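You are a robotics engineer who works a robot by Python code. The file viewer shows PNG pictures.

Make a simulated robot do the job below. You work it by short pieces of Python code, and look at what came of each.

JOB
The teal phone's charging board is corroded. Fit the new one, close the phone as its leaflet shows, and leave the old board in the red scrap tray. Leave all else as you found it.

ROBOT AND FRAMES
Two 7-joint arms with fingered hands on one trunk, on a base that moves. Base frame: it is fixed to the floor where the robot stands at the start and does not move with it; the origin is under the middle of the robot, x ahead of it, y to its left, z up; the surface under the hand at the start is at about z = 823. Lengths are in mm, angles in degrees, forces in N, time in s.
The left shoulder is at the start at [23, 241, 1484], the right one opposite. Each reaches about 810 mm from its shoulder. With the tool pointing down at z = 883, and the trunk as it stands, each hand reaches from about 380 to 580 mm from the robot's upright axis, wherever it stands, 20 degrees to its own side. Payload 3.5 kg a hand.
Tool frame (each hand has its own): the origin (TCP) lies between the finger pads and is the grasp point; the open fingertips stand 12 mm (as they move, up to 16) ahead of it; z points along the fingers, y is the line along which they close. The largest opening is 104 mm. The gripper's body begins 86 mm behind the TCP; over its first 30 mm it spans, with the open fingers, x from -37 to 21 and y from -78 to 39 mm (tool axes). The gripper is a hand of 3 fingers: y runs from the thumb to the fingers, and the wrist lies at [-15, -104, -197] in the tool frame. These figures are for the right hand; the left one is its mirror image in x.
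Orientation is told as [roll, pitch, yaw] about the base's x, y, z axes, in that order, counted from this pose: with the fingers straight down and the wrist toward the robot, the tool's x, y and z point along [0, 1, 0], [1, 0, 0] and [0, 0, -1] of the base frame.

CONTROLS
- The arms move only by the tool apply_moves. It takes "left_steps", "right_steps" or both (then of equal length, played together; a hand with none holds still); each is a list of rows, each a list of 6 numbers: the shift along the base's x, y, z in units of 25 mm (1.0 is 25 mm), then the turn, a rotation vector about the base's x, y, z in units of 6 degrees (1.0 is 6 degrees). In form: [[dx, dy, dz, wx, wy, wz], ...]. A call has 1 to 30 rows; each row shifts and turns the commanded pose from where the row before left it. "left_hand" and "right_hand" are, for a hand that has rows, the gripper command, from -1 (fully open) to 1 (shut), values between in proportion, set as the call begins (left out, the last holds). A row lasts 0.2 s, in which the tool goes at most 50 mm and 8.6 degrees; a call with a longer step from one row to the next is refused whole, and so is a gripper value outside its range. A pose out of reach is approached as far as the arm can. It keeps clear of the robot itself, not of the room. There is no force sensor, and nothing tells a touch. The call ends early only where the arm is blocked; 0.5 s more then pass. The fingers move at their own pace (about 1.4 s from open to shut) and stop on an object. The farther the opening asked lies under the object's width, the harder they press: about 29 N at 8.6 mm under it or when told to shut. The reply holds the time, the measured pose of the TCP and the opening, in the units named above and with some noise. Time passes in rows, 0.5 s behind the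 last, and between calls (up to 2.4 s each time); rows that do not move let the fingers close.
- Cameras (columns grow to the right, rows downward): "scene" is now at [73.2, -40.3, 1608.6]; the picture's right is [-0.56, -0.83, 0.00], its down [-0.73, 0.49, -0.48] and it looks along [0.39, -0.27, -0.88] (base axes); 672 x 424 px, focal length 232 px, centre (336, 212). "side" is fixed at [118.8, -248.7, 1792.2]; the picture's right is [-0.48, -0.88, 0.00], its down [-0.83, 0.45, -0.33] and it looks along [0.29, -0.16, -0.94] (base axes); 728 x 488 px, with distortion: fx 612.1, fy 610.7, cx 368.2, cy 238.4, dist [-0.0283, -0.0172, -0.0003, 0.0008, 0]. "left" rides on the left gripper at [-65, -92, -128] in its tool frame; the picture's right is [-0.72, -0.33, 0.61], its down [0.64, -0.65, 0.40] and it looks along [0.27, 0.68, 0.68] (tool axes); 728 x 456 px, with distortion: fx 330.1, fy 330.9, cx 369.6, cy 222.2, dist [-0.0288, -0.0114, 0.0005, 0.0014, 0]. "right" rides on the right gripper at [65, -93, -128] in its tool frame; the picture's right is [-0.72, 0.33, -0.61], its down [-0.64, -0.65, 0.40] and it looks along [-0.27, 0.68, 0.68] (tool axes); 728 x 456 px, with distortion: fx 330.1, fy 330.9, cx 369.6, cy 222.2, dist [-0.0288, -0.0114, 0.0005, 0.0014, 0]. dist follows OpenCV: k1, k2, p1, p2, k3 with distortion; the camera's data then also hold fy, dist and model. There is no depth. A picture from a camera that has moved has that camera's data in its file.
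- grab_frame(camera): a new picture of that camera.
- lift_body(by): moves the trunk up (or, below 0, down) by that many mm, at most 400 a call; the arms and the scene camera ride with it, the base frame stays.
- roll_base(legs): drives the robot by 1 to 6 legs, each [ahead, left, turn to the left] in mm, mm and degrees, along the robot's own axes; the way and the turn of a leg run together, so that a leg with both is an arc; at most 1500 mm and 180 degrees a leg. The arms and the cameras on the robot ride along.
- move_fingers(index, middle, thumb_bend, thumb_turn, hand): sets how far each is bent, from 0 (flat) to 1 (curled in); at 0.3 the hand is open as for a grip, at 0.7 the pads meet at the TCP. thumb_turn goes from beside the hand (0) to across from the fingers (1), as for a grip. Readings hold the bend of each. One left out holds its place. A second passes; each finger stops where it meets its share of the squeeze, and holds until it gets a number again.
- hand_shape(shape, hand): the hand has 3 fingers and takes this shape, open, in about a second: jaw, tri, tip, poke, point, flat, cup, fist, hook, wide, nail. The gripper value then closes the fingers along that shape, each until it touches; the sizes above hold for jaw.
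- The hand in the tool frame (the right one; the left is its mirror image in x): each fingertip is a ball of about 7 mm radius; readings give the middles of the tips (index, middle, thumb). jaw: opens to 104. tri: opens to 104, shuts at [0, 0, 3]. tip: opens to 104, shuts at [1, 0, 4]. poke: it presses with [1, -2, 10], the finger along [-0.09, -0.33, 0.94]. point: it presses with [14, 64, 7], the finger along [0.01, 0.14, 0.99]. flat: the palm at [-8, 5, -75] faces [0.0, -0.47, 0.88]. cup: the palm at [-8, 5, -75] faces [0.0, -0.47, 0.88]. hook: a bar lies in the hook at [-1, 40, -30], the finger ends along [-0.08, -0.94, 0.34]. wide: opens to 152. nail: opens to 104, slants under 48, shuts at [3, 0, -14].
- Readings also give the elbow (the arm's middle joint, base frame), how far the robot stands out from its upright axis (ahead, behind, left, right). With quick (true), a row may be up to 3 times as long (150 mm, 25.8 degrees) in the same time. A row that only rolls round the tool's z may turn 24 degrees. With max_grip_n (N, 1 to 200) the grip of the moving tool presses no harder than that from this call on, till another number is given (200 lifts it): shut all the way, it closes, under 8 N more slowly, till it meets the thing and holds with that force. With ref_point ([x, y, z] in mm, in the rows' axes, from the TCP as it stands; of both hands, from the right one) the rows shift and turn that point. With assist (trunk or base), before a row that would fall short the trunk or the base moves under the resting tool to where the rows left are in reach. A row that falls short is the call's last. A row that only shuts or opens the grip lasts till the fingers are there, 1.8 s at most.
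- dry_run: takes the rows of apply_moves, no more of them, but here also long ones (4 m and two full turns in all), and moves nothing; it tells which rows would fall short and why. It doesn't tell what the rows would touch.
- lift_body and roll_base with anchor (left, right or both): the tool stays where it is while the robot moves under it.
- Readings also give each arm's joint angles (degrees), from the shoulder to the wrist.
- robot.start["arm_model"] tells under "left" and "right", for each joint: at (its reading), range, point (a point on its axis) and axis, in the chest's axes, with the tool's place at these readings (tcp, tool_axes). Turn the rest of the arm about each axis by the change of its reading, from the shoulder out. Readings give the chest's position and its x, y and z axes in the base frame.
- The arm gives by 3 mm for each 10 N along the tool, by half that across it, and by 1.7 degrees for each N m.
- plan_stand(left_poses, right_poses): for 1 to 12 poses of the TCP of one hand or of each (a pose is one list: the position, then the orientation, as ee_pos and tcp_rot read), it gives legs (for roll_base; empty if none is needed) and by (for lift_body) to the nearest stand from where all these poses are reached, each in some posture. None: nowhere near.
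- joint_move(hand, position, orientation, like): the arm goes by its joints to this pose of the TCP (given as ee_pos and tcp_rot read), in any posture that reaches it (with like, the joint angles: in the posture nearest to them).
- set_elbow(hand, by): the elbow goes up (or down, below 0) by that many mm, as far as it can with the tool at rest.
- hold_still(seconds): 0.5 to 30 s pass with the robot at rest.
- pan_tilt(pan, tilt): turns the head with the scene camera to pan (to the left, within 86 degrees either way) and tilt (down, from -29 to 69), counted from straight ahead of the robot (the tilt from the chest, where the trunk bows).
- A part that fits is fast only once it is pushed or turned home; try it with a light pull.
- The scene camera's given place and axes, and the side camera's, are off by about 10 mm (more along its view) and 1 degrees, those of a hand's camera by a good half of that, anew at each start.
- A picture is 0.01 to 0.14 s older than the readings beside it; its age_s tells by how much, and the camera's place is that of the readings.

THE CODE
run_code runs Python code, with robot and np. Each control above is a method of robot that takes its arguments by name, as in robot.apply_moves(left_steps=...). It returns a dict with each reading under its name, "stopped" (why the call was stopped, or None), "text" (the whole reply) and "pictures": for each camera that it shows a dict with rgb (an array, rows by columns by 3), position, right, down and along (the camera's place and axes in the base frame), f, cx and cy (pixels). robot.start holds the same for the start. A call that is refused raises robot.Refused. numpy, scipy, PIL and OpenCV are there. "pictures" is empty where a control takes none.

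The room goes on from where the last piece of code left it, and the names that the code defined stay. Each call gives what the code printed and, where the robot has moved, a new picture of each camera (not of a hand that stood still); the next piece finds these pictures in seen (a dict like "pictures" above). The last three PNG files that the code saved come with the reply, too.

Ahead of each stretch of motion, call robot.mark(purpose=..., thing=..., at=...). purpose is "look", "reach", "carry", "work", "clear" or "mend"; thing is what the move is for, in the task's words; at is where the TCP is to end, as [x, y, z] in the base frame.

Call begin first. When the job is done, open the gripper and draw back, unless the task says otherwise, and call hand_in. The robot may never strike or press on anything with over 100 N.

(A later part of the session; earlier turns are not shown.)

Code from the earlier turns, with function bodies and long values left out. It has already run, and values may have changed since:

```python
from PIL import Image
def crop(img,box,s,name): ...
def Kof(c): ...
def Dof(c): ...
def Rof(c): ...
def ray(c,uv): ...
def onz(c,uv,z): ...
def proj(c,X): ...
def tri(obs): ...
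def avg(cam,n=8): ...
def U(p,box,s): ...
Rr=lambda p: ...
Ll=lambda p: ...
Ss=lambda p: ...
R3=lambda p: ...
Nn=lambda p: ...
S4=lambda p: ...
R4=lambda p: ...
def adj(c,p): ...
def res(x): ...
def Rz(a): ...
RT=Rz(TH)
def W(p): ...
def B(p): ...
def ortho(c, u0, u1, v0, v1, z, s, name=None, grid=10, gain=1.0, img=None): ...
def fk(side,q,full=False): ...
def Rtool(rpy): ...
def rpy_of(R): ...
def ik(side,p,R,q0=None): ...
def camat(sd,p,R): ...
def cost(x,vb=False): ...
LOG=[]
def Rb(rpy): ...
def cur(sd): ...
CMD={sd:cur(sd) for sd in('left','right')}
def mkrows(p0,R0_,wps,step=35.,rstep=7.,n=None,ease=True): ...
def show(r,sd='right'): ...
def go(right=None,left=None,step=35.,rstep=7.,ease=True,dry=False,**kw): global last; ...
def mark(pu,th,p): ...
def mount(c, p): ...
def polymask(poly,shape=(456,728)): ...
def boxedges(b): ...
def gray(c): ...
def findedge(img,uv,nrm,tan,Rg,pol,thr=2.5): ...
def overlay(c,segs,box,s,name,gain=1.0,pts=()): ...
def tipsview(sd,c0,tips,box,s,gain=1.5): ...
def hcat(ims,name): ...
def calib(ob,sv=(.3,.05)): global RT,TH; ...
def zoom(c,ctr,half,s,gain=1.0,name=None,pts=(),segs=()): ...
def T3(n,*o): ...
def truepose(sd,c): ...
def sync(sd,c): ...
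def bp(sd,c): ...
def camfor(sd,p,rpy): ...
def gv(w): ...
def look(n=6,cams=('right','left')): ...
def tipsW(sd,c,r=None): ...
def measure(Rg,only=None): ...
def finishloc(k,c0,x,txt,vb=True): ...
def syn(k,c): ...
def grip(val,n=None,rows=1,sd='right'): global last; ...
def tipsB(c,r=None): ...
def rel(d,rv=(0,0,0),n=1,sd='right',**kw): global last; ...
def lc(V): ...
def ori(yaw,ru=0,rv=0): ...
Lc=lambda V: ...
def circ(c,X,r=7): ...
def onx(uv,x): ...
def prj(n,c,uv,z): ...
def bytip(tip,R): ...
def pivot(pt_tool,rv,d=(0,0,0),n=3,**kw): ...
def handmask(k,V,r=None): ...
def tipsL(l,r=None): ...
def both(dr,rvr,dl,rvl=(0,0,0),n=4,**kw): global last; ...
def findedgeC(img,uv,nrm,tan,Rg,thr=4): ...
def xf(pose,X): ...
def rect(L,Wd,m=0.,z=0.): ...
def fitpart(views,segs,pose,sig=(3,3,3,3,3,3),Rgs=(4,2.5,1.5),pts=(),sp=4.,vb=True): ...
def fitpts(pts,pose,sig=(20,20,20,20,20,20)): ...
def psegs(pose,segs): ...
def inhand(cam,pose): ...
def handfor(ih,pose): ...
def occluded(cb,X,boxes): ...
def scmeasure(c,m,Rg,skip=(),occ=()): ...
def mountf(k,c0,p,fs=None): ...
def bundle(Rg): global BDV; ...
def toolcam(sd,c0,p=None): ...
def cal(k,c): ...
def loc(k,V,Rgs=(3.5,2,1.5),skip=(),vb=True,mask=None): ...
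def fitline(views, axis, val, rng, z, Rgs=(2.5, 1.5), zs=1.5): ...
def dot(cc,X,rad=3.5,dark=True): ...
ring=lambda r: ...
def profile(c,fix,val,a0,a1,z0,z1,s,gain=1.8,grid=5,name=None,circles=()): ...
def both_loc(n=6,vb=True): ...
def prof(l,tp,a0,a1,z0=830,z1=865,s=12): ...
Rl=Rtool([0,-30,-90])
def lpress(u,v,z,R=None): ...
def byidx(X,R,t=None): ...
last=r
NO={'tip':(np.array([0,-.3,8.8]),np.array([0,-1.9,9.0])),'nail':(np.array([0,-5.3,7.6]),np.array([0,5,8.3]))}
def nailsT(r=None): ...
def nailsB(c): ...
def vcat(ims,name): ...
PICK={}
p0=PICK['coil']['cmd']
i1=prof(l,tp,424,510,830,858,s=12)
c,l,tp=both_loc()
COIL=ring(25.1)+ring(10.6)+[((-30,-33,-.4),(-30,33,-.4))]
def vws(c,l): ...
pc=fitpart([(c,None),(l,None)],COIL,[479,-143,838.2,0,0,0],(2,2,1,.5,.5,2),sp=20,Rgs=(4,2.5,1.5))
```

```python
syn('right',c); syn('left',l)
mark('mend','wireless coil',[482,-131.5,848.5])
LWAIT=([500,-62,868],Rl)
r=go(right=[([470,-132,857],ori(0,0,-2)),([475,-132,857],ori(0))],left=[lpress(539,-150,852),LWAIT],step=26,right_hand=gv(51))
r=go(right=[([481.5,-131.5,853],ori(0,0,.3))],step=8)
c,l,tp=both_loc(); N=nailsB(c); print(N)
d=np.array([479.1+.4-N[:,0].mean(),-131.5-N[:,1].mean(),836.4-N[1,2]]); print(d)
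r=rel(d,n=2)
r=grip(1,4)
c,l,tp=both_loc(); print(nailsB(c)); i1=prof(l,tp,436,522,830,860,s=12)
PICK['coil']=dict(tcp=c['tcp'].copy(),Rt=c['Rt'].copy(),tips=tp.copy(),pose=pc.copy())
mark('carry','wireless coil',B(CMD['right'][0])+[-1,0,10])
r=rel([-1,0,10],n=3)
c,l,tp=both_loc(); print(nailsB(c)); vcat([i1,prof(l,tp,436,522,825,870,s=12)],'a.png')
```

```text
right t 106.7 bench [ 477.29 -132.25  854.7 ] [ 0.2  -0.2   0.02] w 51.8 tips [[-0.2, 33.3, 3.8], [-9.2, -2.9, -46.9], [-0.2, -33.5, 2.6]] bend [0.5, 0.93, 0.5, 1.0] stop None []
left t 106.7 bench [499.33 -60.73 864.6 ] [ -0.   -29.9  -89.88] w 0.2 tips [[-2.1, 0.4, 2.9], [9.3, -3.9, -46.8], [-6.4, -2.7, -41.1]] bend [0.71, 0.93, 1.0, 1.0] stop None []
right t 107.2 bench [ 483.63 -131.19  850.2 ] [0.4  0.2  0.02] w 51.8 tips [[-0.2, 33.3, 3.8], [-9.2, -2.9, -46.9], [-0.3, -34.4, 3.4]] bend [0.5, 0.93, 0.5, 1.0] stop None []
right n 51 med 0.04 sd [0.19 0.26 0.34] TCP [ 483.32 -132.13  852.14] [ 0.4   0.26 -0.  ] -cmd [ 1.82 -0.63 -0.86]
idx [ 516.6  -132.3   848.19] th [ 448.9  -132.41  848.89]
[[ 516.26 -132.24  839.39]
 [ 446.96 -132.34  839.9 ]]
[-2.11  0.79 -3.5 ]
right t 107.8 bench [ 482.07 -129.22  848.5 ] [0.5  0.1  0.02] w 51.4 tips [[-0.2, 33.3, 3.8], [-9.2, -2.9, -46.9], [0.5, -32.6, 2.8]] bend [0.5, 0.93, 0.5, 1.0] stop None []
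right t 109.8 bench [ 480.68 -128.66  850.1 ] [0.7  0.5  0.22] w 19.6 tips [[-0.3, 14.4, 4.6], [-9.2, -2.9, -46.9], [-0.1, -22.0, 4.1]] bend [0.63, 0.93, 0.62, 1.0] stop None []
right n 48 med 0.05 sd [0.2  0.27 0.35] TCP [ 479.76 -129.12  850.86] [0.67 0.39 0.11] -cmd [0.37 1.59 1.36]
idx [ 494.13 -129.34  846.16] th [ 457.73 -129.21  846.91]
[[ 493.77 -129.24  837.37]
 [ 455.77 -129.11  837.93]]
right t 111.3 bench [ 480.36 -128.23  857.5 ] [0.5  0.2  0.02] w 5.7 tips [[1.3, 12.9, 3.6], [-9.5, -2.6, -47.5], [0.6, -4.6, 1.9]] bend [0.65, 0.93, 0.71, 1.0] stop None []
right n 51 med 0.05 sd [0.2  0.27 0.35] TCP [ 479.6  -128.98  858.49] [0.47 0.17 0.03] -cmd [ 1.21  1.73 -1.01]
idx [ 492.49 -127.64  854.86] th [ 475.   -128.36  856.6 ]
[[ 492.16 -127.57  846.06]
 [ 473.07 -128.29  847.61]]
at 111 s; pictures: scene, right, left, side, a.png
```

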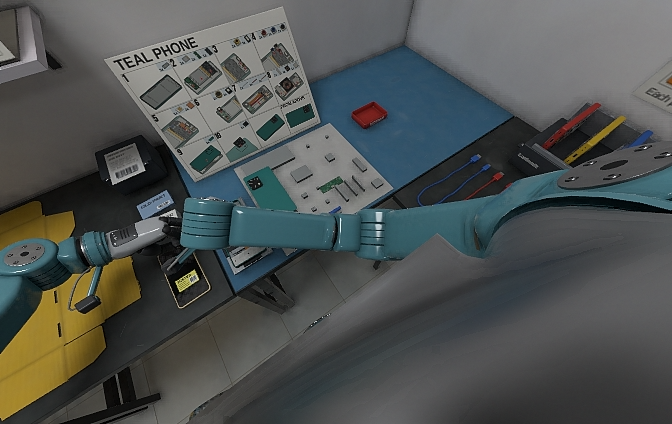

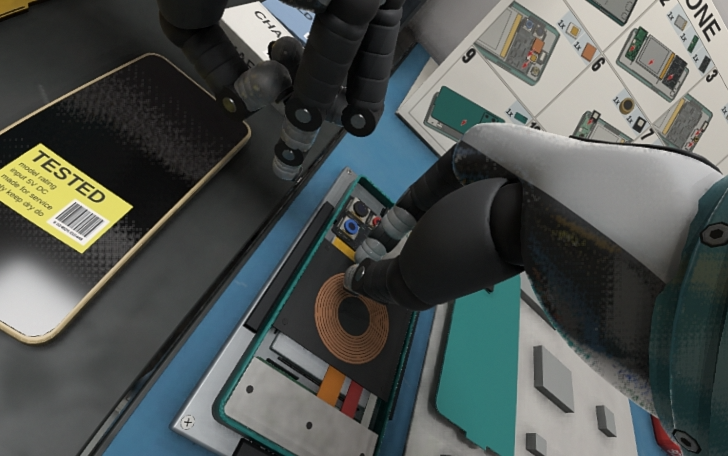

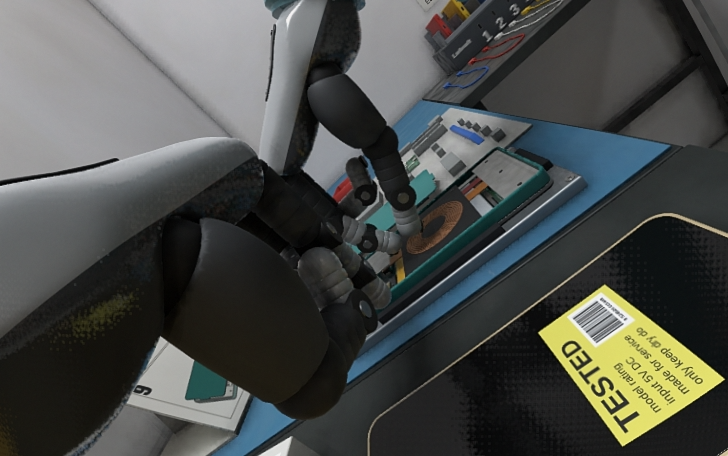

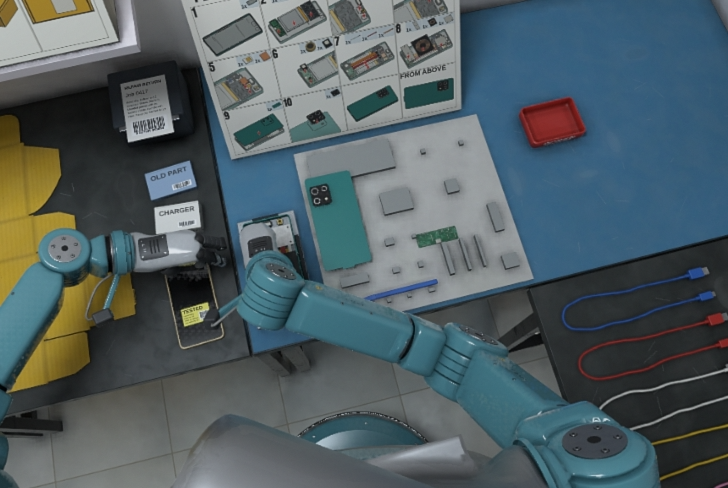

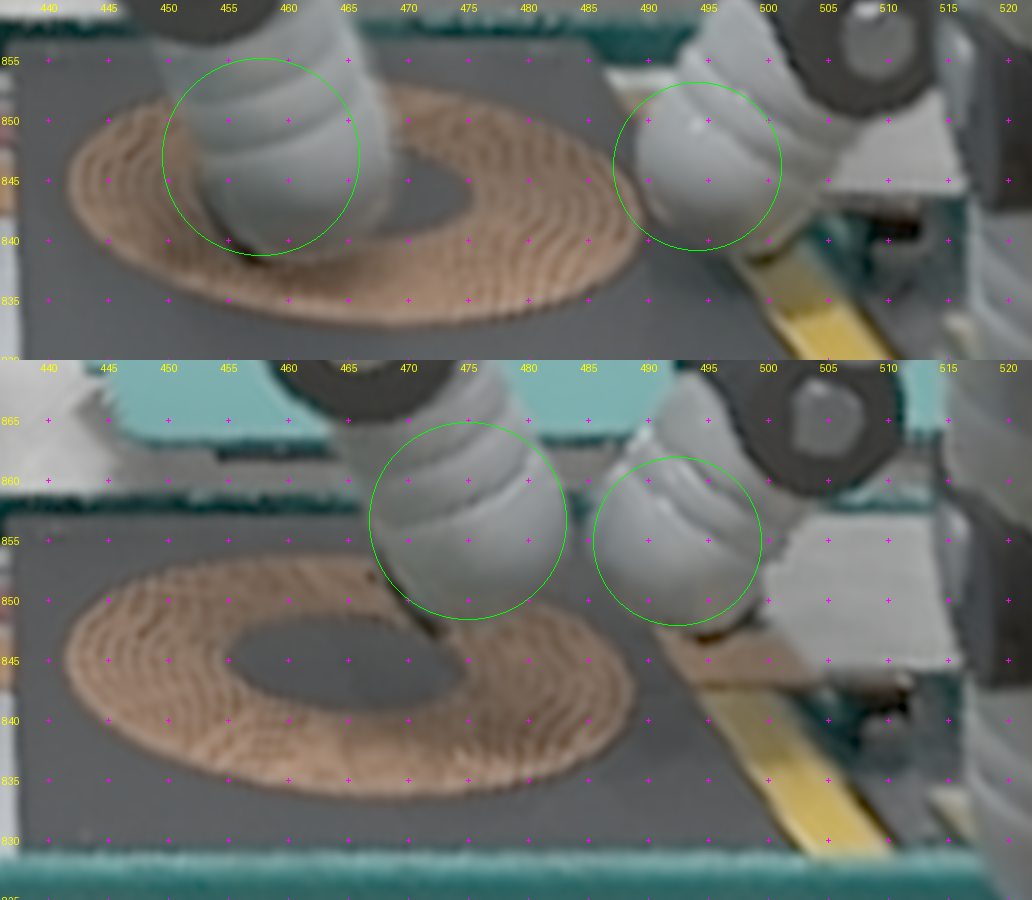

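```python
c,l,tp=both_loc(vb=False)
pc=fitpart([(c,c['mask']),(l,None)],COIL,[465,-143,838.2,0,0,0],(2,2,.7,.5,.5,2),sp=20,Rgs=(4,2.5,1.5))
syn('right',c)
mark('mend','wireless coil',[pc[0]+2,-133,848.5])
r=go(right=[([pc[0]+2,-133,853],ori(0,0,-.2))],step=7,right_hand=gv(53))
r=grip(gv(53))
c,l,tp=both_loc(); N=nailsB(c); print(N)
d=np.array([pc[0]+.2-N[:,0].mean(),0,848.3-c['tcp'][2]]); print(d)
r=rel(d,n=2)
c,l,tp=both_loc(); print(nailsB(c))
hcat([prof(l,tp,420,512,830,858,s=11),zoom(c,(350,280),(45,55),3,1.7)],'a.png')
```

```text
pose [ 467.1  -143.6   838.42   -0.28    0.08   -0.  ] n [12, 97] med 0.09 sd [0.04 0.09 0.05 0.13 0.16 0.18]
right t 112.2 bench [ 470.34 -132.95  852.  ] [-0.3  -0.1   0.02] w 49.8 tips [[0.7, 32.4, 4.1], [-8.5, -3.5, -46.6], [0.7, -33.5, 3.4]] bend [0.49, 0.93, 0.52, 1.0] stop None []
right t 112.5 bench [ 470.26 -133.07  851.9 ] [-0.3  -0.1   0.02] w 52.3 tips [[0.7, 32.4, 4.1], [-8.5, -3.5, -46.6], [-0.1, -34.0, 3.1]] bend [0.49, 0.93, 0.5, 1.0] stop None []
right n 58 med 0.04 sd [0.15 0.21 0.3 ] TCP [ 469.81 -133.43  852.41] [-0.29  0.09 -0.02] -cmd [ 0.7  -0.43 -0.59]
idx [ 502.2  -132.76  848.26] th [ 435.8  -133.53  849.37]
[[ 501.89 -132.8   839.46]
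 [ 433.89 -133.58  840.37]]
[-0.59  0.   -4.11]
right t 113.1 bench [ 469.68 -134.77  847.4 ] [-0.3  -0.1   0.02] w 52.3 tips [[0.7, 32.4, 4.1], [-8.5, -3.5, -46.6], [-0.1, -34.0, 3.1]] bend [0.49, 0.93, 0.5, 1.0] stop None []
right n 54 med 0.06 sd [0.16 0.22 0.31] TCP [ 469.17 -134.99  848.86] [-0.3  -0.01 -0.01] -cmd [ 0.65 -1.99 -0.02]
idx [ 501.57 -134.32  844.76] th [ 435.17 -135.1   845.76]
[[ 501.27 -134.37  835.96]
 [ 433.27 -135.15  836.76]]
origin (305, 225) s 3;
at 113 s; pictures: scene, right, side, a.png
```

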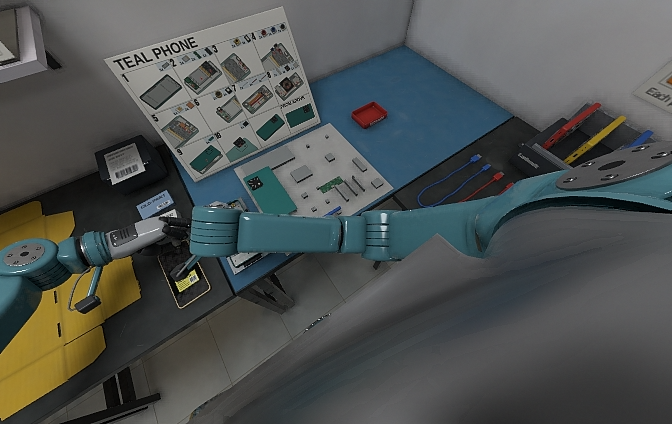

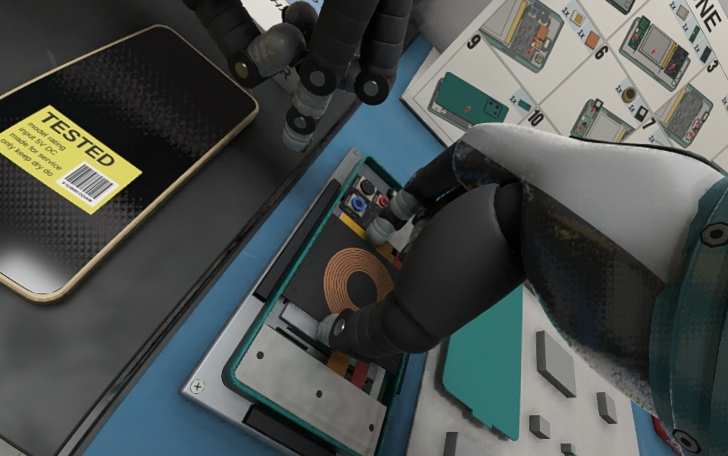

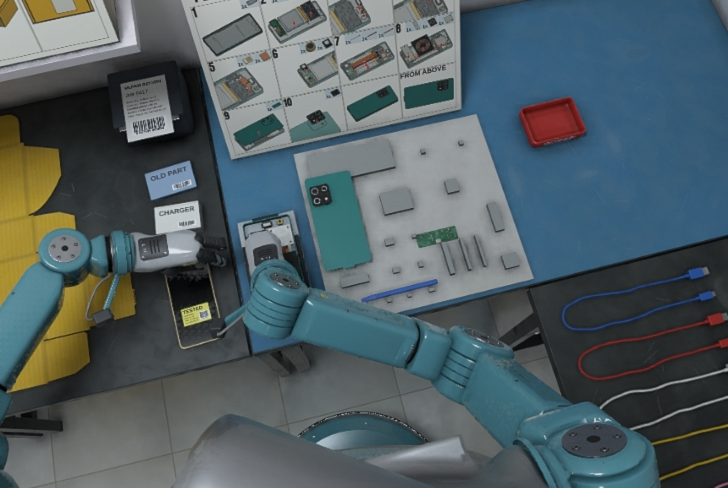

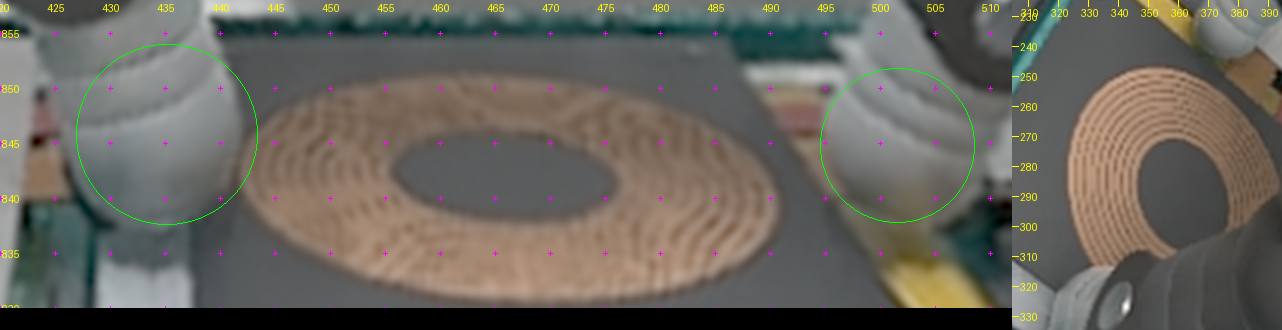

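```python
import inspect
c,l,tp=both_loc()
print(nailsB(c)); print(last['right_fingertips'], last.get('right_opening'), [k for k in last.keys()])
Image.fromarray(c['rgb']).save('a.png')
prof(l,tp,405,530,828,870,8).save('b.png')
Image.fromarray(l['rgb']).save('c.png')
```

```text
right n 54 med 0.06 sd [0.16 0.22 0.31] TCP [ 469.17 -134.99  848.86] [-0.3  -0.01 -0.01] -cmd [ 0.65 -1.99 -0.02]
idx [ 501.57 -134.32  844.76] th [ 435.17 -135.1   845.76]
[[ 501.27 -134.37  835.96]
 [ 433.27 -135.15  836.76]]
[[0.7, 32.4, 4.1], [-8.5, -3.5, -46.6], [-0.1, -34.0, 3.1]] None ['stopped', 'text', 'time_s', 'left_ee_pos', 'left_tcp_rot', 'left_width', 'left_shape', 'left_bend', 'left_fingertips', 'left_joint angles', 'left_elbow', 'right_ee_pos', 'right_tcp_rot', 'right_width', 'right_shape', 'right_bend', 'right_fingertips', 'right_joint angles', 'right_elbow', "right joints allow a turn about the tool's z of", 'trunk travel left (down, up)', 'robot x, y, heading', 'stands out', 'chest position', 'chest axes', 'head pan, tilt', 'pictures']
at 113 s; pictures: a.png, b.png, c.png
```

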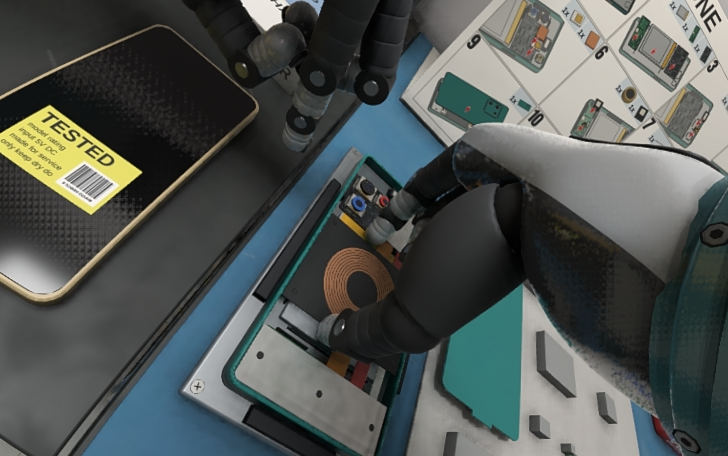

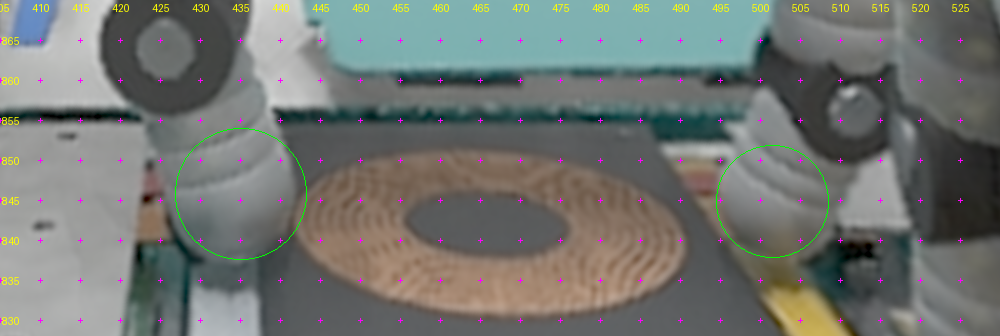

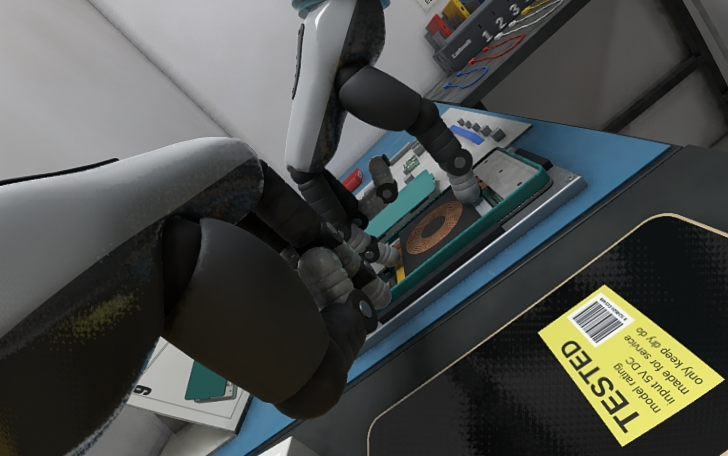

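```python
mark('reach','wireless coil',[469,-135,849])
r=grip(1,5)
c,l,tp=both_loc()
print(nailsB(c))
prof(l,tp,405,530,828,870,8).save('b.png')
ortho(c,395,565,-190,-95,837.7,5,'a.png',gain=1.4);
```

```text
right t 114.1 bench [ 470.14 -134.55  847.8 ] [-0.3  -0.2   0.02] w 37.7 tips [[0.3, 25.5, 5.4], [-8.5, -3.5, -46.6], [-0.2, -30.6, 2.8]] bend [0.54, 0.93, 0.54, 1.0] stop None []
right n 52 med 0.05 sd [0.16 0.22 0.32] TCP [ 469.63 -134.71  849.2 ] [-0.24 -0.12  0.  ] -cmd [ 1.11 -1.71  0.32]
idx [ 495.14 -134.43  843.86] th [ 439.03 -134.93  846.34]
[[ 494.86 -134.47  835.06]
 [ 437.15 -134.96  837.33]]
at 114 s; pictures: scene, right, side, b.png, a.png
```

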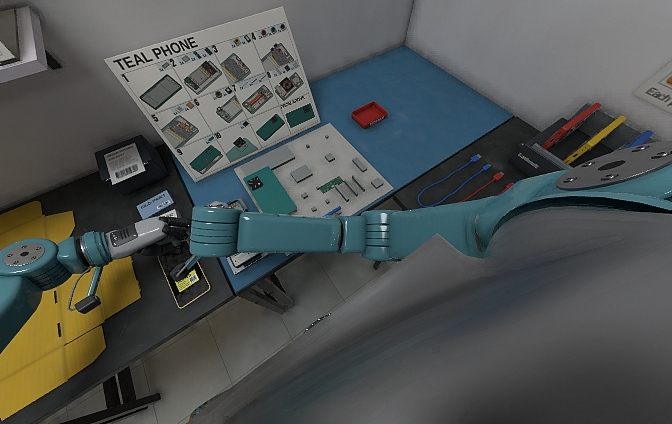

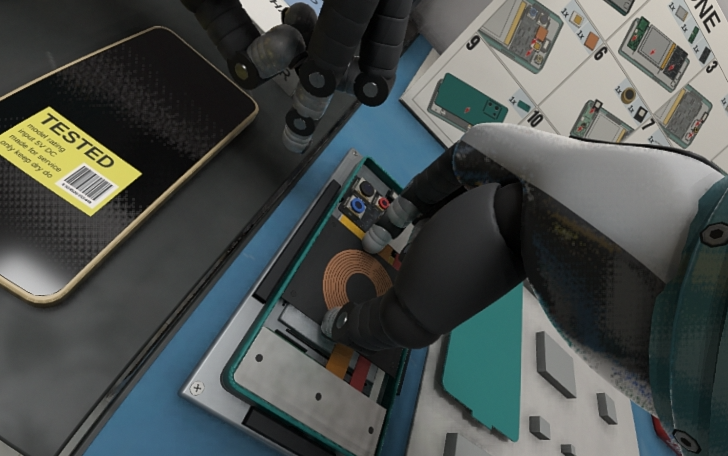

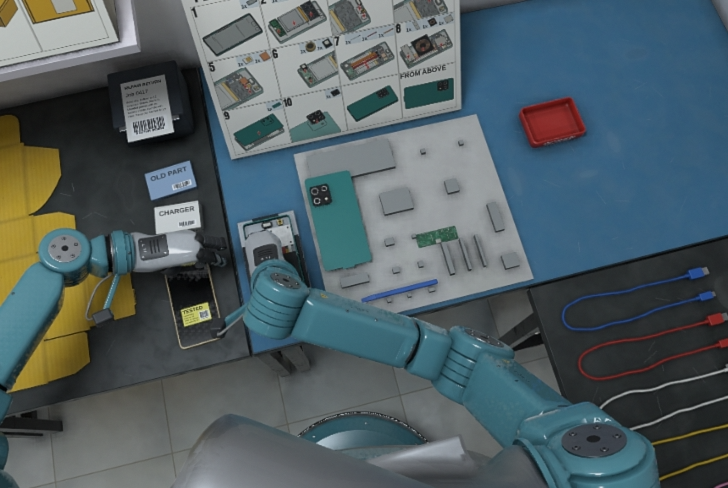

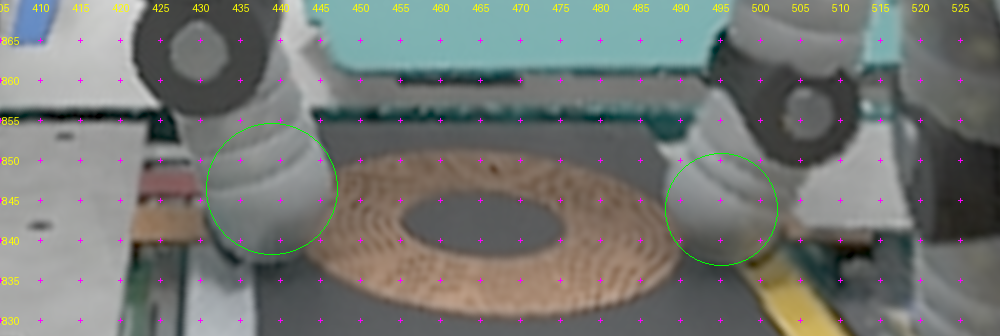

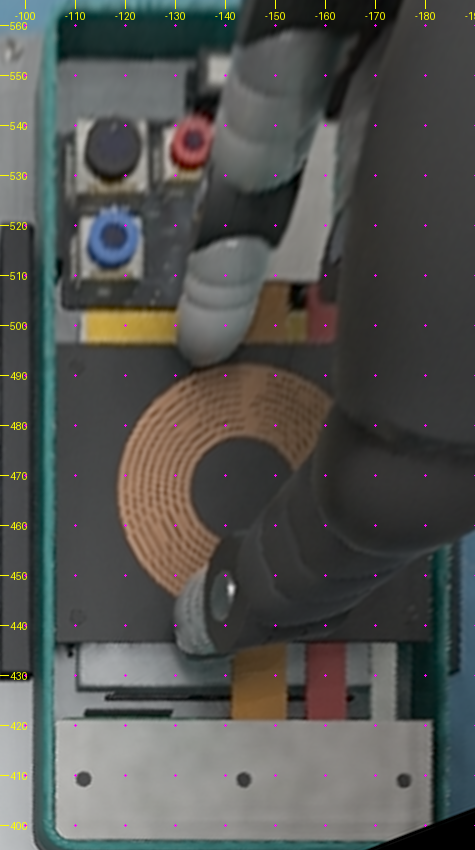

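```python
mark('carry','wireless coil',[469,-135,857])
r=rel([0,0,8],n=2)
c,l,tp=both_loc()
print(nailsB(c))
prof(l,tp,405,530,828,870,8).save('b.png')
ortho(c,395,565,-190,-95,837.7,5,'a.png',gain=1.4);
```

```text
right t 115.0 bench [ 467.58 -133.88  856.4 ] [-0.3  -0.1   0.02] w 29.8 tips [[-0.1, 18.4, 3.3], [-9.2, -4.0, -53.3], [0.4, -21.4, 1.9]] bend [0.61, 0.97, 0.57, 1.0] stop None []
right n 57 med 0.06 sd [0.16 0.22 0.31] TCP [ 468.94 -134.86  857.48] [-0.2   0.11 -0.02] -cmd [ 0.43 -1.86  0.59]
idx [ 487.34 -134.98  854.14] th [ 447.54 -134.46  855.62]
[[ 487.02 -135.01  845.35]
 [ 445.62 -134.49  846.62]]
at 115 s; pictures: scene, right, side, b.png, a.png
```

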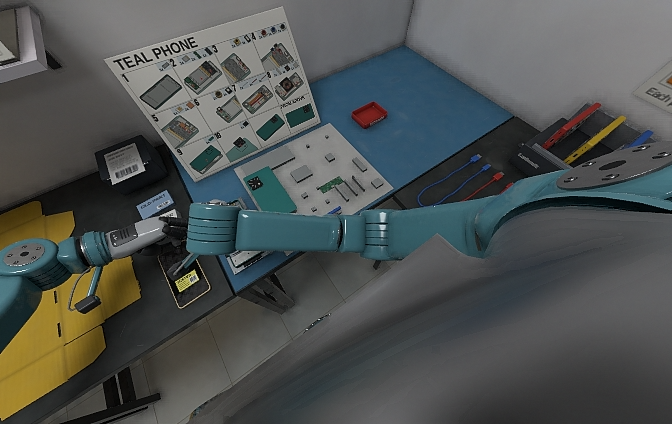

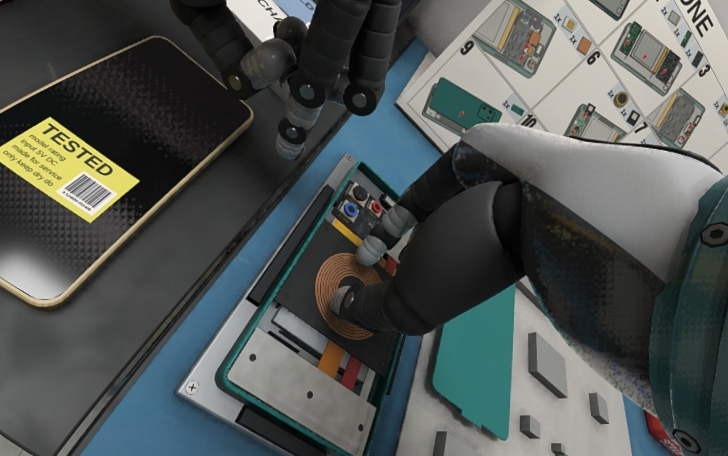

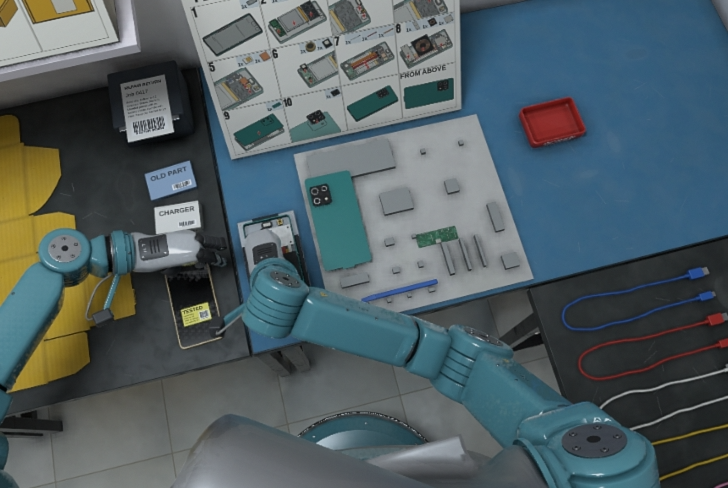

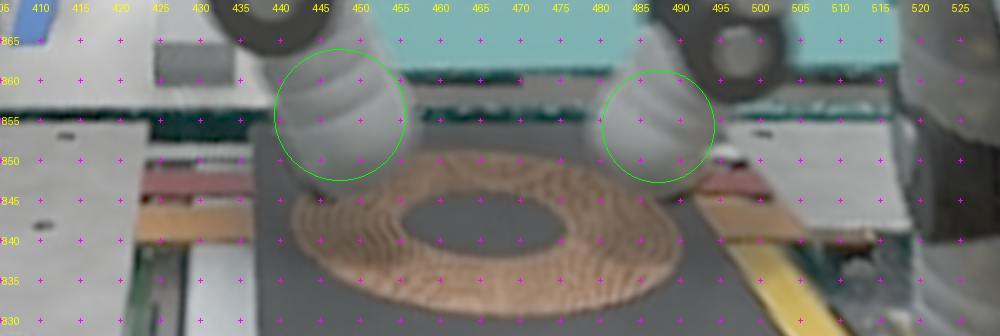

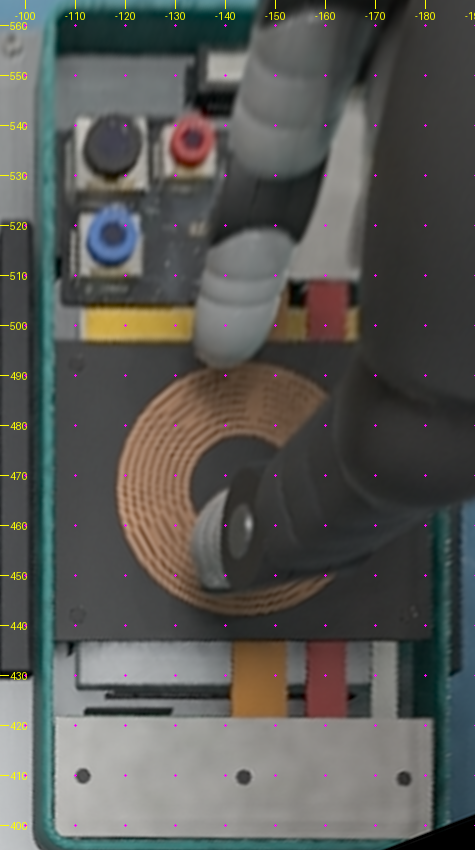

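```python
seenw=set()
for r in LOG:
    for sd in('right','left'):
        if r.get(sd+'_shape') in('nail',):
            k=(sd,round(r[sd+'_width']))
            if k in seenw: continue
            seenw.add(k); print(r['time_s'],sd,r[sd+'_width'],r[sd+'_fingertips'],r[sd+'_bend'])
print(NO)
r=robot.grab_frame(camera='right'); print(r['text'][:1500])
```

```text
31.0 right 20.1 [[1.6, 18.0, -14.5], [-8.9, -4.3, -47.2], [3.1, -18.3, -15.4]] [0.72, 0.93, 0.5, 1.0]
32.8 right 20.8 [[1.6, 18.0, -14.5], [-8.9, -4.3, -47.2], [3.1, -18.3, -15.4]] [0.72, 0.93, 0.5, 1.0]
34.6 right 4.4 [[3.3, 8.7, -13.8], [-9.2, -4.0, -53.3], [3.3, -11.3, -14.6]] [0.75, 0.96, 0.5, 1.0]
39.4 right 3.4 [[4.2, 7.8, -12.9], [-9.5, -2.7, -57.8], [2.3, -10.7, -15.1]] [0.75, 1.0, 0.5, 1.0]
40.4 right 2.5 [[3.4, 7.0, -12.9], [-9.5, -2.7, -57.8], [2.3, -10.7, -15.1]] [0.75, 1.0, 0.5, 1.0]
55.9 right 6.9 [[2.9, 9.9, -14.4], [-9.5, -2.7, -57.8], [4.4, -13.0, -15.1]] [0.75, 1.0, 0.5, 1.0]
56.7 right 17.7 [[2.8, 15.8, -14.1], [-9.8, -4.1, -48.3], [3.2, -16.6, -15.2]] [0.72, 0.94, 0.5, 1.0]
80.0 right 34.6 [[2.1, 24.4, -14.0], [-9.1, -3.6, -47.3], [1.7, -24.5, -14.8]] [0.69, 0.93, 0.48, 1.0]
81.4 right 34.1 [[2.1, 24.4, -14.0], [-8.9, -4.5, -47.2], [1.7, -24.5, -14.8]] [0.69, 0.93, 0.49, 1.0]
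84.3 right 35.7 [[2.1, 26.2, -14.1], [-8.9, -4.5, -47.2], [2.2, -26.1, -14.7]] [0.66, 0.93, 0.46, 1.0]
89.2 right 32.5 [[1.5, 20.4, -16.1], [-8.9, -4.5, -47.2], [2.0, -25.1, -15.1]] [0.72, 0.93, 0.48, 1.0]
{'tip': (array([ 0. , -0.3,  8.8]), array([ 0. , -1.9,  9. ])), 'nail': (array([ 0. , -5.3,  7.6]), array([0. , 5. , 8.3]))}
taken
at 116 s; pictures: none, as the robot has not moved
```

```python
mark('mend','wireless coil',[469,-135,857])
r=robot.hand_shape(shape='nail',hand='right'); last=r; LOG.append(r); show(r)
r=grip(gv(53),5)
c,l,tp=both_loc()
prof(l,tp,405,530,828,885,8).save('b.png')
```

```text
right t 116.8 bench [ 467.58 -133.88  856.3 ] [-0.3  -0.1   0.02] w 95.0 tips [[-0.5, 52.9, 4.1], [-9.0, -2.5, -46.7], [0.0, -56.2, 1.1]] bend [0.33, 0.93, 0.34, 0.98] stop None []
right t 118.9 bench [ 467.58 -133.88  856.3 ] [-0.3  -0.1   0.02] w 54.4 tips [[0.8, 32.8, -8.8], [-9.6, -4.9, -47.6], [0.0, -34.4, -10.0]] bend [0.56, 0.93, 0.38, 1.0] stop None []
right n 57 med 0.07 sd [0.16 0.22 0.31] TCP [ 468.99 -134.87  857.39] [-0.21  0.11 -0.01] -cmd [ 0.47 -1.87  0.5 ]
idx [ 501.81 -134.05  866.12] th [ 434.61 -134.83  867.46]
at 119 s; pictures: scene, right, side, b.png
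```

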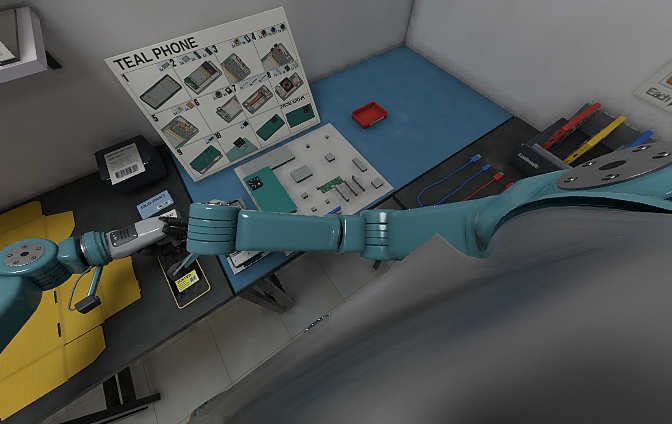

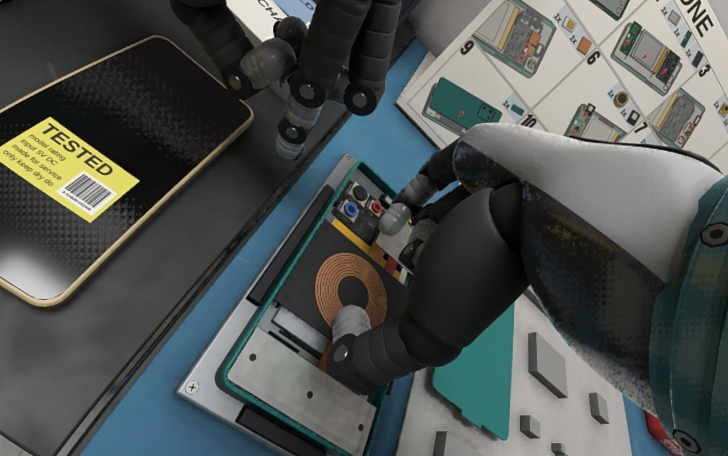

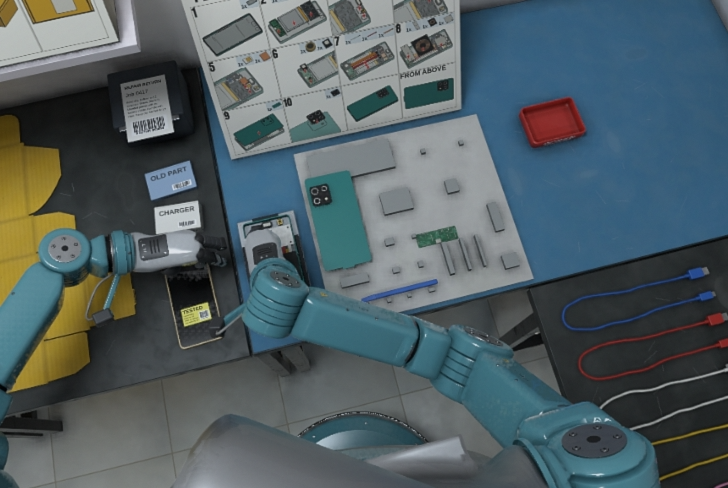

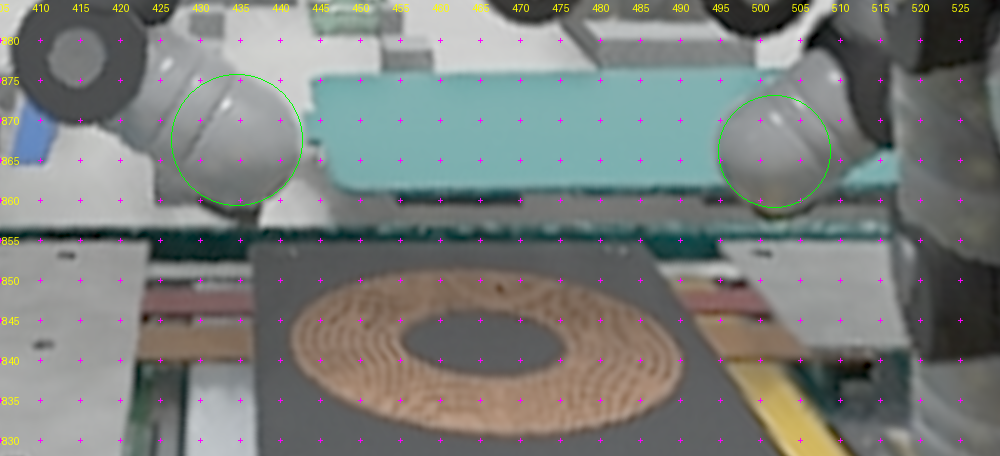

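```python
l=loc('left',{'left':avg('left',16),'right':c},vb=False)
a=profile(l,'v',-134.8,420,450,853,878,22,gain=1.6,grid=2,circles=[(tp[2,0],tp[2,2],8.3)])
b=profile(l,'v',-134.1,487,517,853,878,22,gain=1.6,grid=2,circles=[(tp[0,0],tp[0,2],7)])
hcat([a,b]).save('a.png') if True else None
```

```text
Traceback (most recent call last):
  File "code83", line 4, in <module>
    hcat([a,b]).save('a.png') if True else None
    ~~~~^^^^^^^
TypeError: hcat() missing 1 required positional argument: 'name'
at 119 s; pictures: none, as the robot has not moved
```

```python
hcat([a,b],'a.png');
```

```text
at 119 s; pictures: a.png
```

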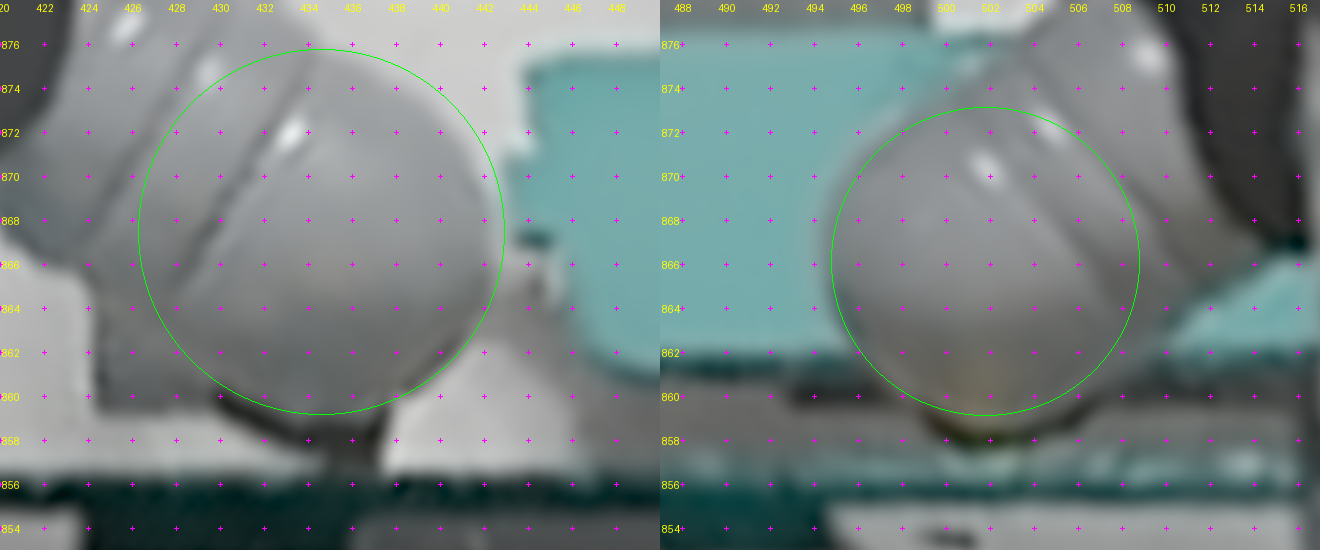

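```python
for r in LOG:
    if r['time_s']>78:
        print(r['time_s'],'R',B(r['right_ee_pos']).round(1),np.round(rpy_of(RT.T@Rtool(r['right_tcp_rot'])),1),r['right_shape'],r['right_width'],r['right_fingertips'][0],r['right_fingertips'][2],'| L',B(r['left_ee_pos']).round(0))
```

```text
80.0 R [ 408.8 -130.8  862.3] [0.2 0.  0.1] nail 34.6 [2.1, 24.4, -14.0] [1.7, -24.5, -14.8] | L [490. -92. 867.]
81.4 R [ 406.1 -128.9  833.6] [0.2 0.  0.1] nail 34.1 [2.1, 24.4, -14.0] [1.7, -24.5, -14.8] | L [ 494. -134.  851.]
82.6 R [ 408.2 -136.6  828.2] [-0.1 -7.8 -0.1] nail 34.0 [2.1, 24.4, -14.0] [2.4, -24.5, -16.0] | L [ 494. -136.  846.]
83.3 R [ 407.2 -134.8  826.5] [ 0.  -7.8  0. ] nail 34.3 [2.1, 24.4, -14.0] [1.1, -23.5, -15.7] | L [ 494. -136.  846.]
84.3 R [ 403.6 -135.5  826.2] [ 0.  -8.1 -0.2] nail 35.7 [2.1, 26.2, -14.1] [2.2, -26.1, -14.7] | L [ 494. -136.  846.]
85.4 R [ 407.1 -136.2  825.7] [ 0.1 -8.4 -0.1] nail 33.6 [2.1, 23.1, -13.7] [2.0, -25.1, -15.1] | L [ 495. -136.  845.]
86.4 R [ 403.6 -135.8  826. ] [ 0.1 -8.4 -0.2] nail 35.7 [2.0, 26.0, -14.1] [2.0, -25.1, -15.1] | L [ 495. -137.  845.]
87.3 R [ 403.3 -136.8  826.7] [ 0.  -8.3 -0.1] nail 34.6 [1.4, 25.9, -12.4] [2.0, -25.1, -15.1] | L [ 495. -136.  845.]
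88.3 R [ 403.3 -137.   827.2] [-0.2 -7.9  0. ] nail 34.5 [1.4, 25.9, -12.4] [2.0, -25.1, -15.1] | L [ 495. -136.  845.]
89.2 R [ 401.7 -137.5  829.7] [-0.2 -7.9  0. ] nail 32.5 [1.5, 20.4, -16.1] [2.0, -25.1, -15.1] | L [ 495. -137.  845.]
90.7 R [ 430.5 -133.1  865.3] [ 0.3 -0.4 -0.1] nail 34.0 [2.1, 23.5, -13.6] [2.0, -25.1, -15.1] | L [ 540. -155.  851.]
93.1 R [ 466.1 -133.2  852.8] [ 0.3 -0.1  0. ] tip 46.5 [-0.4, 28.8, 3.4] [0.1, -31.0, 3.4] | L [ 540. -156.  845.]
93.9 R [ 469.5 -131.9  851.2] [0.3 0.  0. ] tip 51.3 [-0.6, 33.0, 4.3] [-0.2, -34.2, 3.4] | L [ 540. -156.  845.]
94.7 R [ 471.2 -133.   847.4] [ 0.3 -0.1  0. ] tip 51.3 [-0.6, 33.0, 4.3] [-0.2, -34.2, 3.4] | L [ 540. -156.  845.]
95.9 R [ 470.9 -133.2  847.7] [ 0.3 -0.1  0. ] tip 40.0 [0.1, 26.2, 3.8] [0.1, -30.7, 3.2] | L [ 540. -156.  845.]
97.4 R [ 471.7 -131.7  856. ] [ 0.3 -0.1  0. ] tip 19.7 [0.0, 17.1, 4.2] [0.0, -19.2, 3.2] | L [ 540. -157.  846.]
99.4 R [ 471.4 -131.6  855.6] [ 0.3 -0.1  0. ] tip 48.8 [-0.4, 33.6, 3.5] [0.2, -33.5, 2.7] | L [ 542. -155.  844.]
100.8 R [ 469.5 -131.3  847. ] [ 0.1 -0.5 -0.2] tip 50.9 [-0.4, 33.6, 3.5] [0.2, -33.5, 2.7] | L [ 541. -154.  844.]
101.7 R [ 469.6 -131.6  849.1] [ 0.1 -0.3 -0.1] tip 45.3 [0.1, 30.9, 3.9] [-1.0, -30.8, 3.0] | L [ 540. -154.  844.]
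102.5 R [ 469.1 -131.   848.3] [-0.  -0.3 -0.1] tip 40.1 [-0.4, 27.0, 4.3] [0.7, -28.0, 4.0] | L [ 540. -154.  844.]
103.2 R [ 469.1 -131.2  848.1] [ 0.1 -0.4  0. ] tip 39.3 [-0.4, 27.0, 4.3] [-0.4, -28.6, 2.8] | L [ 540. -154.  844.]
104.4 R [ 468.2 -133.6  850.1] [-0.3 -4.7  0. ] tip 23.5 [2.4, 8.1, 0.1] [2.0, -5.8, -1.2] | L [ 540. -154.  844.]
106.7 R [ 477.3 -132.2  854.7] [ 0.2 -0.2  0. ] tip 51.8 [-0.2, 33.3, 3.8] [-0.2, -33.5, 2.6] | L [499. -61. 865.]
107.2 R [ 483.6 -131.2  850.2] [0.4 0.2 0. ] tip 51.8 [-0.2, 33.3, 3.8] [-0.3, -34.4, 3.4] | L [499. -61. 865.]
107.8 R [ 482.1 -129.2  848.5] [0.5 0.1 0. ] tip 51.4 [-0.2, 33.3, 3.8] [0.5, -32.6, 2.8] | L [499. -61. 865.]
109.8 R [ 480.7 -128.7  850.1] [0.7 0.5 0.2] tip 19.6 [-0.3, 14.4, 4.6] [-0.1, -22.0, 4.1] | L [499. -61. 865.]
111.3 R [ 480.4 -128.2  857.5] [0.5 0.2 0. ] tip 5.7 [1.3, 12.9, 3.6] [0.6, -4.6, 1.9] | L [499. -61. 865.]
112.2 R [ 470.3 -132.9  852. ] [-0.3 -0.1  0. ] tip 49.8 [0.7, 32.4, 4.1] [0.7, -33.5, 3.4] | L [499. -61. 865.]
112.5 R [ 470.3 -133.1  851.9] [-0.3 -0.1  0. ] tip 52.3 [0.7, 32.4, 4.1] [-0.1, -34.0, 3.1] | L [499. -61. 865.]
113.1 R [ 469.7 -134.8  847.4] [-0.3 -0.1  0. ] tip 52.3 [0.7, 32.4, 4.1] [-0.1, -34.0, 3.1] | L [499. -61. 865.]
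114.1 R [ 470.1 -134.5  847.8] [-0.3 -0.2  0. ] tip 37.7 [0.3, 25.5, 5.4] [-0.2, -30.6, 2.8] | L [499. -61. 865.]
115.0 R [ 467.6 -133.9  856.4] [-0.3 -0.1  0. ] tip 29.8 [-0.1, 18.4, 3.3] [0.4, -21.4, 1.9] | L [499. -61. 865.]
116.8 R [ 467.6 -133.9  856.3] [-0.3 -0.1  0. ] nail 95.0 [-0.5, 52.9, 4.1] [0.0, -56.2, 1.1] | L [499. -61. 865.]
118.9 R [ 467.6 -133.9  856.3] [-0.3 -0.1  0. ] nail 54.4 [0.8, 32.8, -8.8] [0.0, -34.4, -10.0] | L [499. -61. 865.]
at 119 s; pictures: none, as the robot has not moved
```

```python
syn('right',c)
mark('reach','wireless coil',[468.5,-135.5,840])
r=go(right=[([468.3,-135.3,842],ori(0,0,-1.0))],right_hand=gv(56.2),max_grip_n=8,step=8)
c,l,tp=both_loc()
prof(l,tp,405,530,828,875,8).save('b.png')
```

```text
right t 119.7 bench [ 468.7  -133.79  839.9 ] [-0.   -1.1   0.02] w 56.0 tips [[0.3, 34.9, -8.1], [-9.6, -4.9, -47.6], [-0.1, -35.8, -9.0]] bend [0.53, 0.93, 0.38, 1.0] stop None []
right n 39 med 0.10 sd [0.15 0.21 0.31] TCP [ 468.98 -134.3   840.8 ] [-0.1  -1.03 -0.03] -cmd [ 0.68  1.   -1.2 ]
idx [ 503.73 -134.    849.52] th [ 433.03 -134.37  849.15]
at 120 s; pictures: scene, right, side, b.png
```

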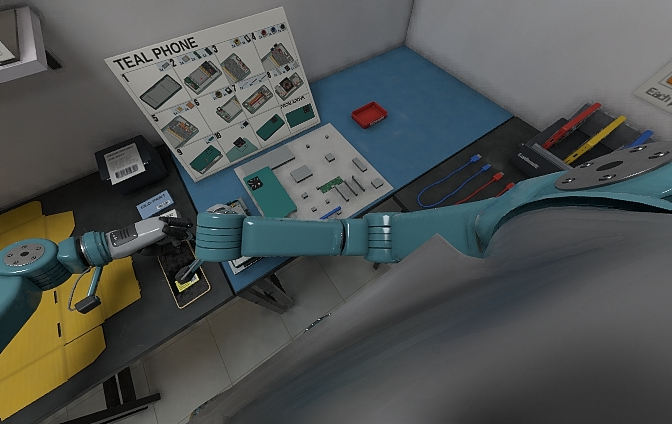

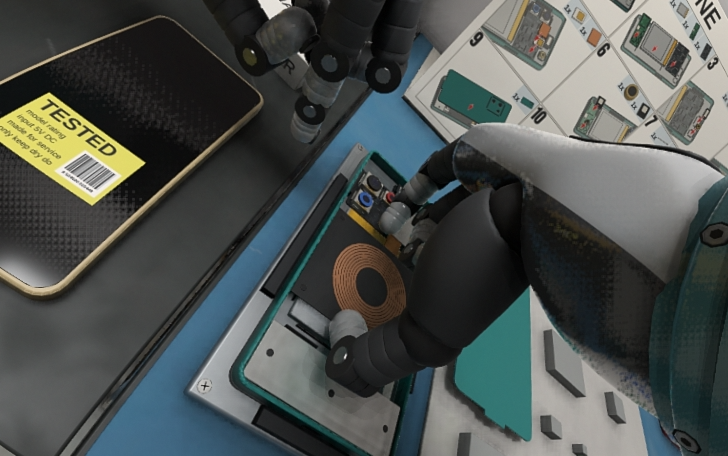

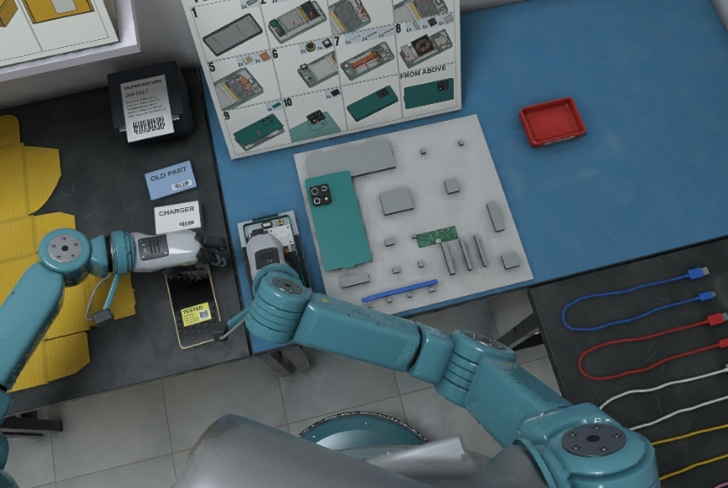

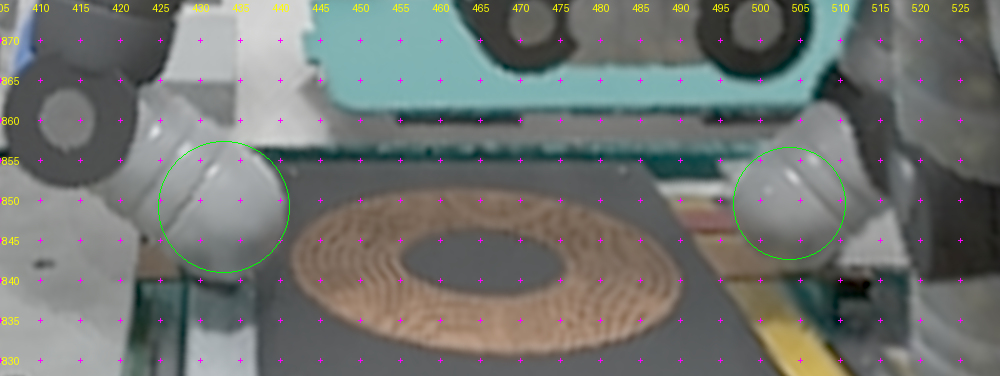

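```python
r=rel([-1.0,-0.8,-6.0],n=2)
c,l,tp=both_loc()
prof(l,tp,415,520,828,865,12).save('b.png')
```

```text
right t 120.4 bench [ 467.92 -135.14  836.6 ] [ 0.1  -1.1   0.02] w 56.0 tips [[0.3, 34.9, -8.1], [-9.6, -4.9, -47.6], [-0.1, -35.8, -9.0]] bend [0.53, 0.93, 0.38, 1.0] stop None []
right n 33 med 0.09 sd [0.16 0.21 0.31] TCP [ 467.84 -135.2   837.47] [ 0.03 -1.12 -0.04] -cmd [0.54 0.9  1.47]
idx [ 502.58 -134.93  846.26] th [ 431.87 -135.28  845.77]
at 120 s; pictures: scene, right, side, b.png
```

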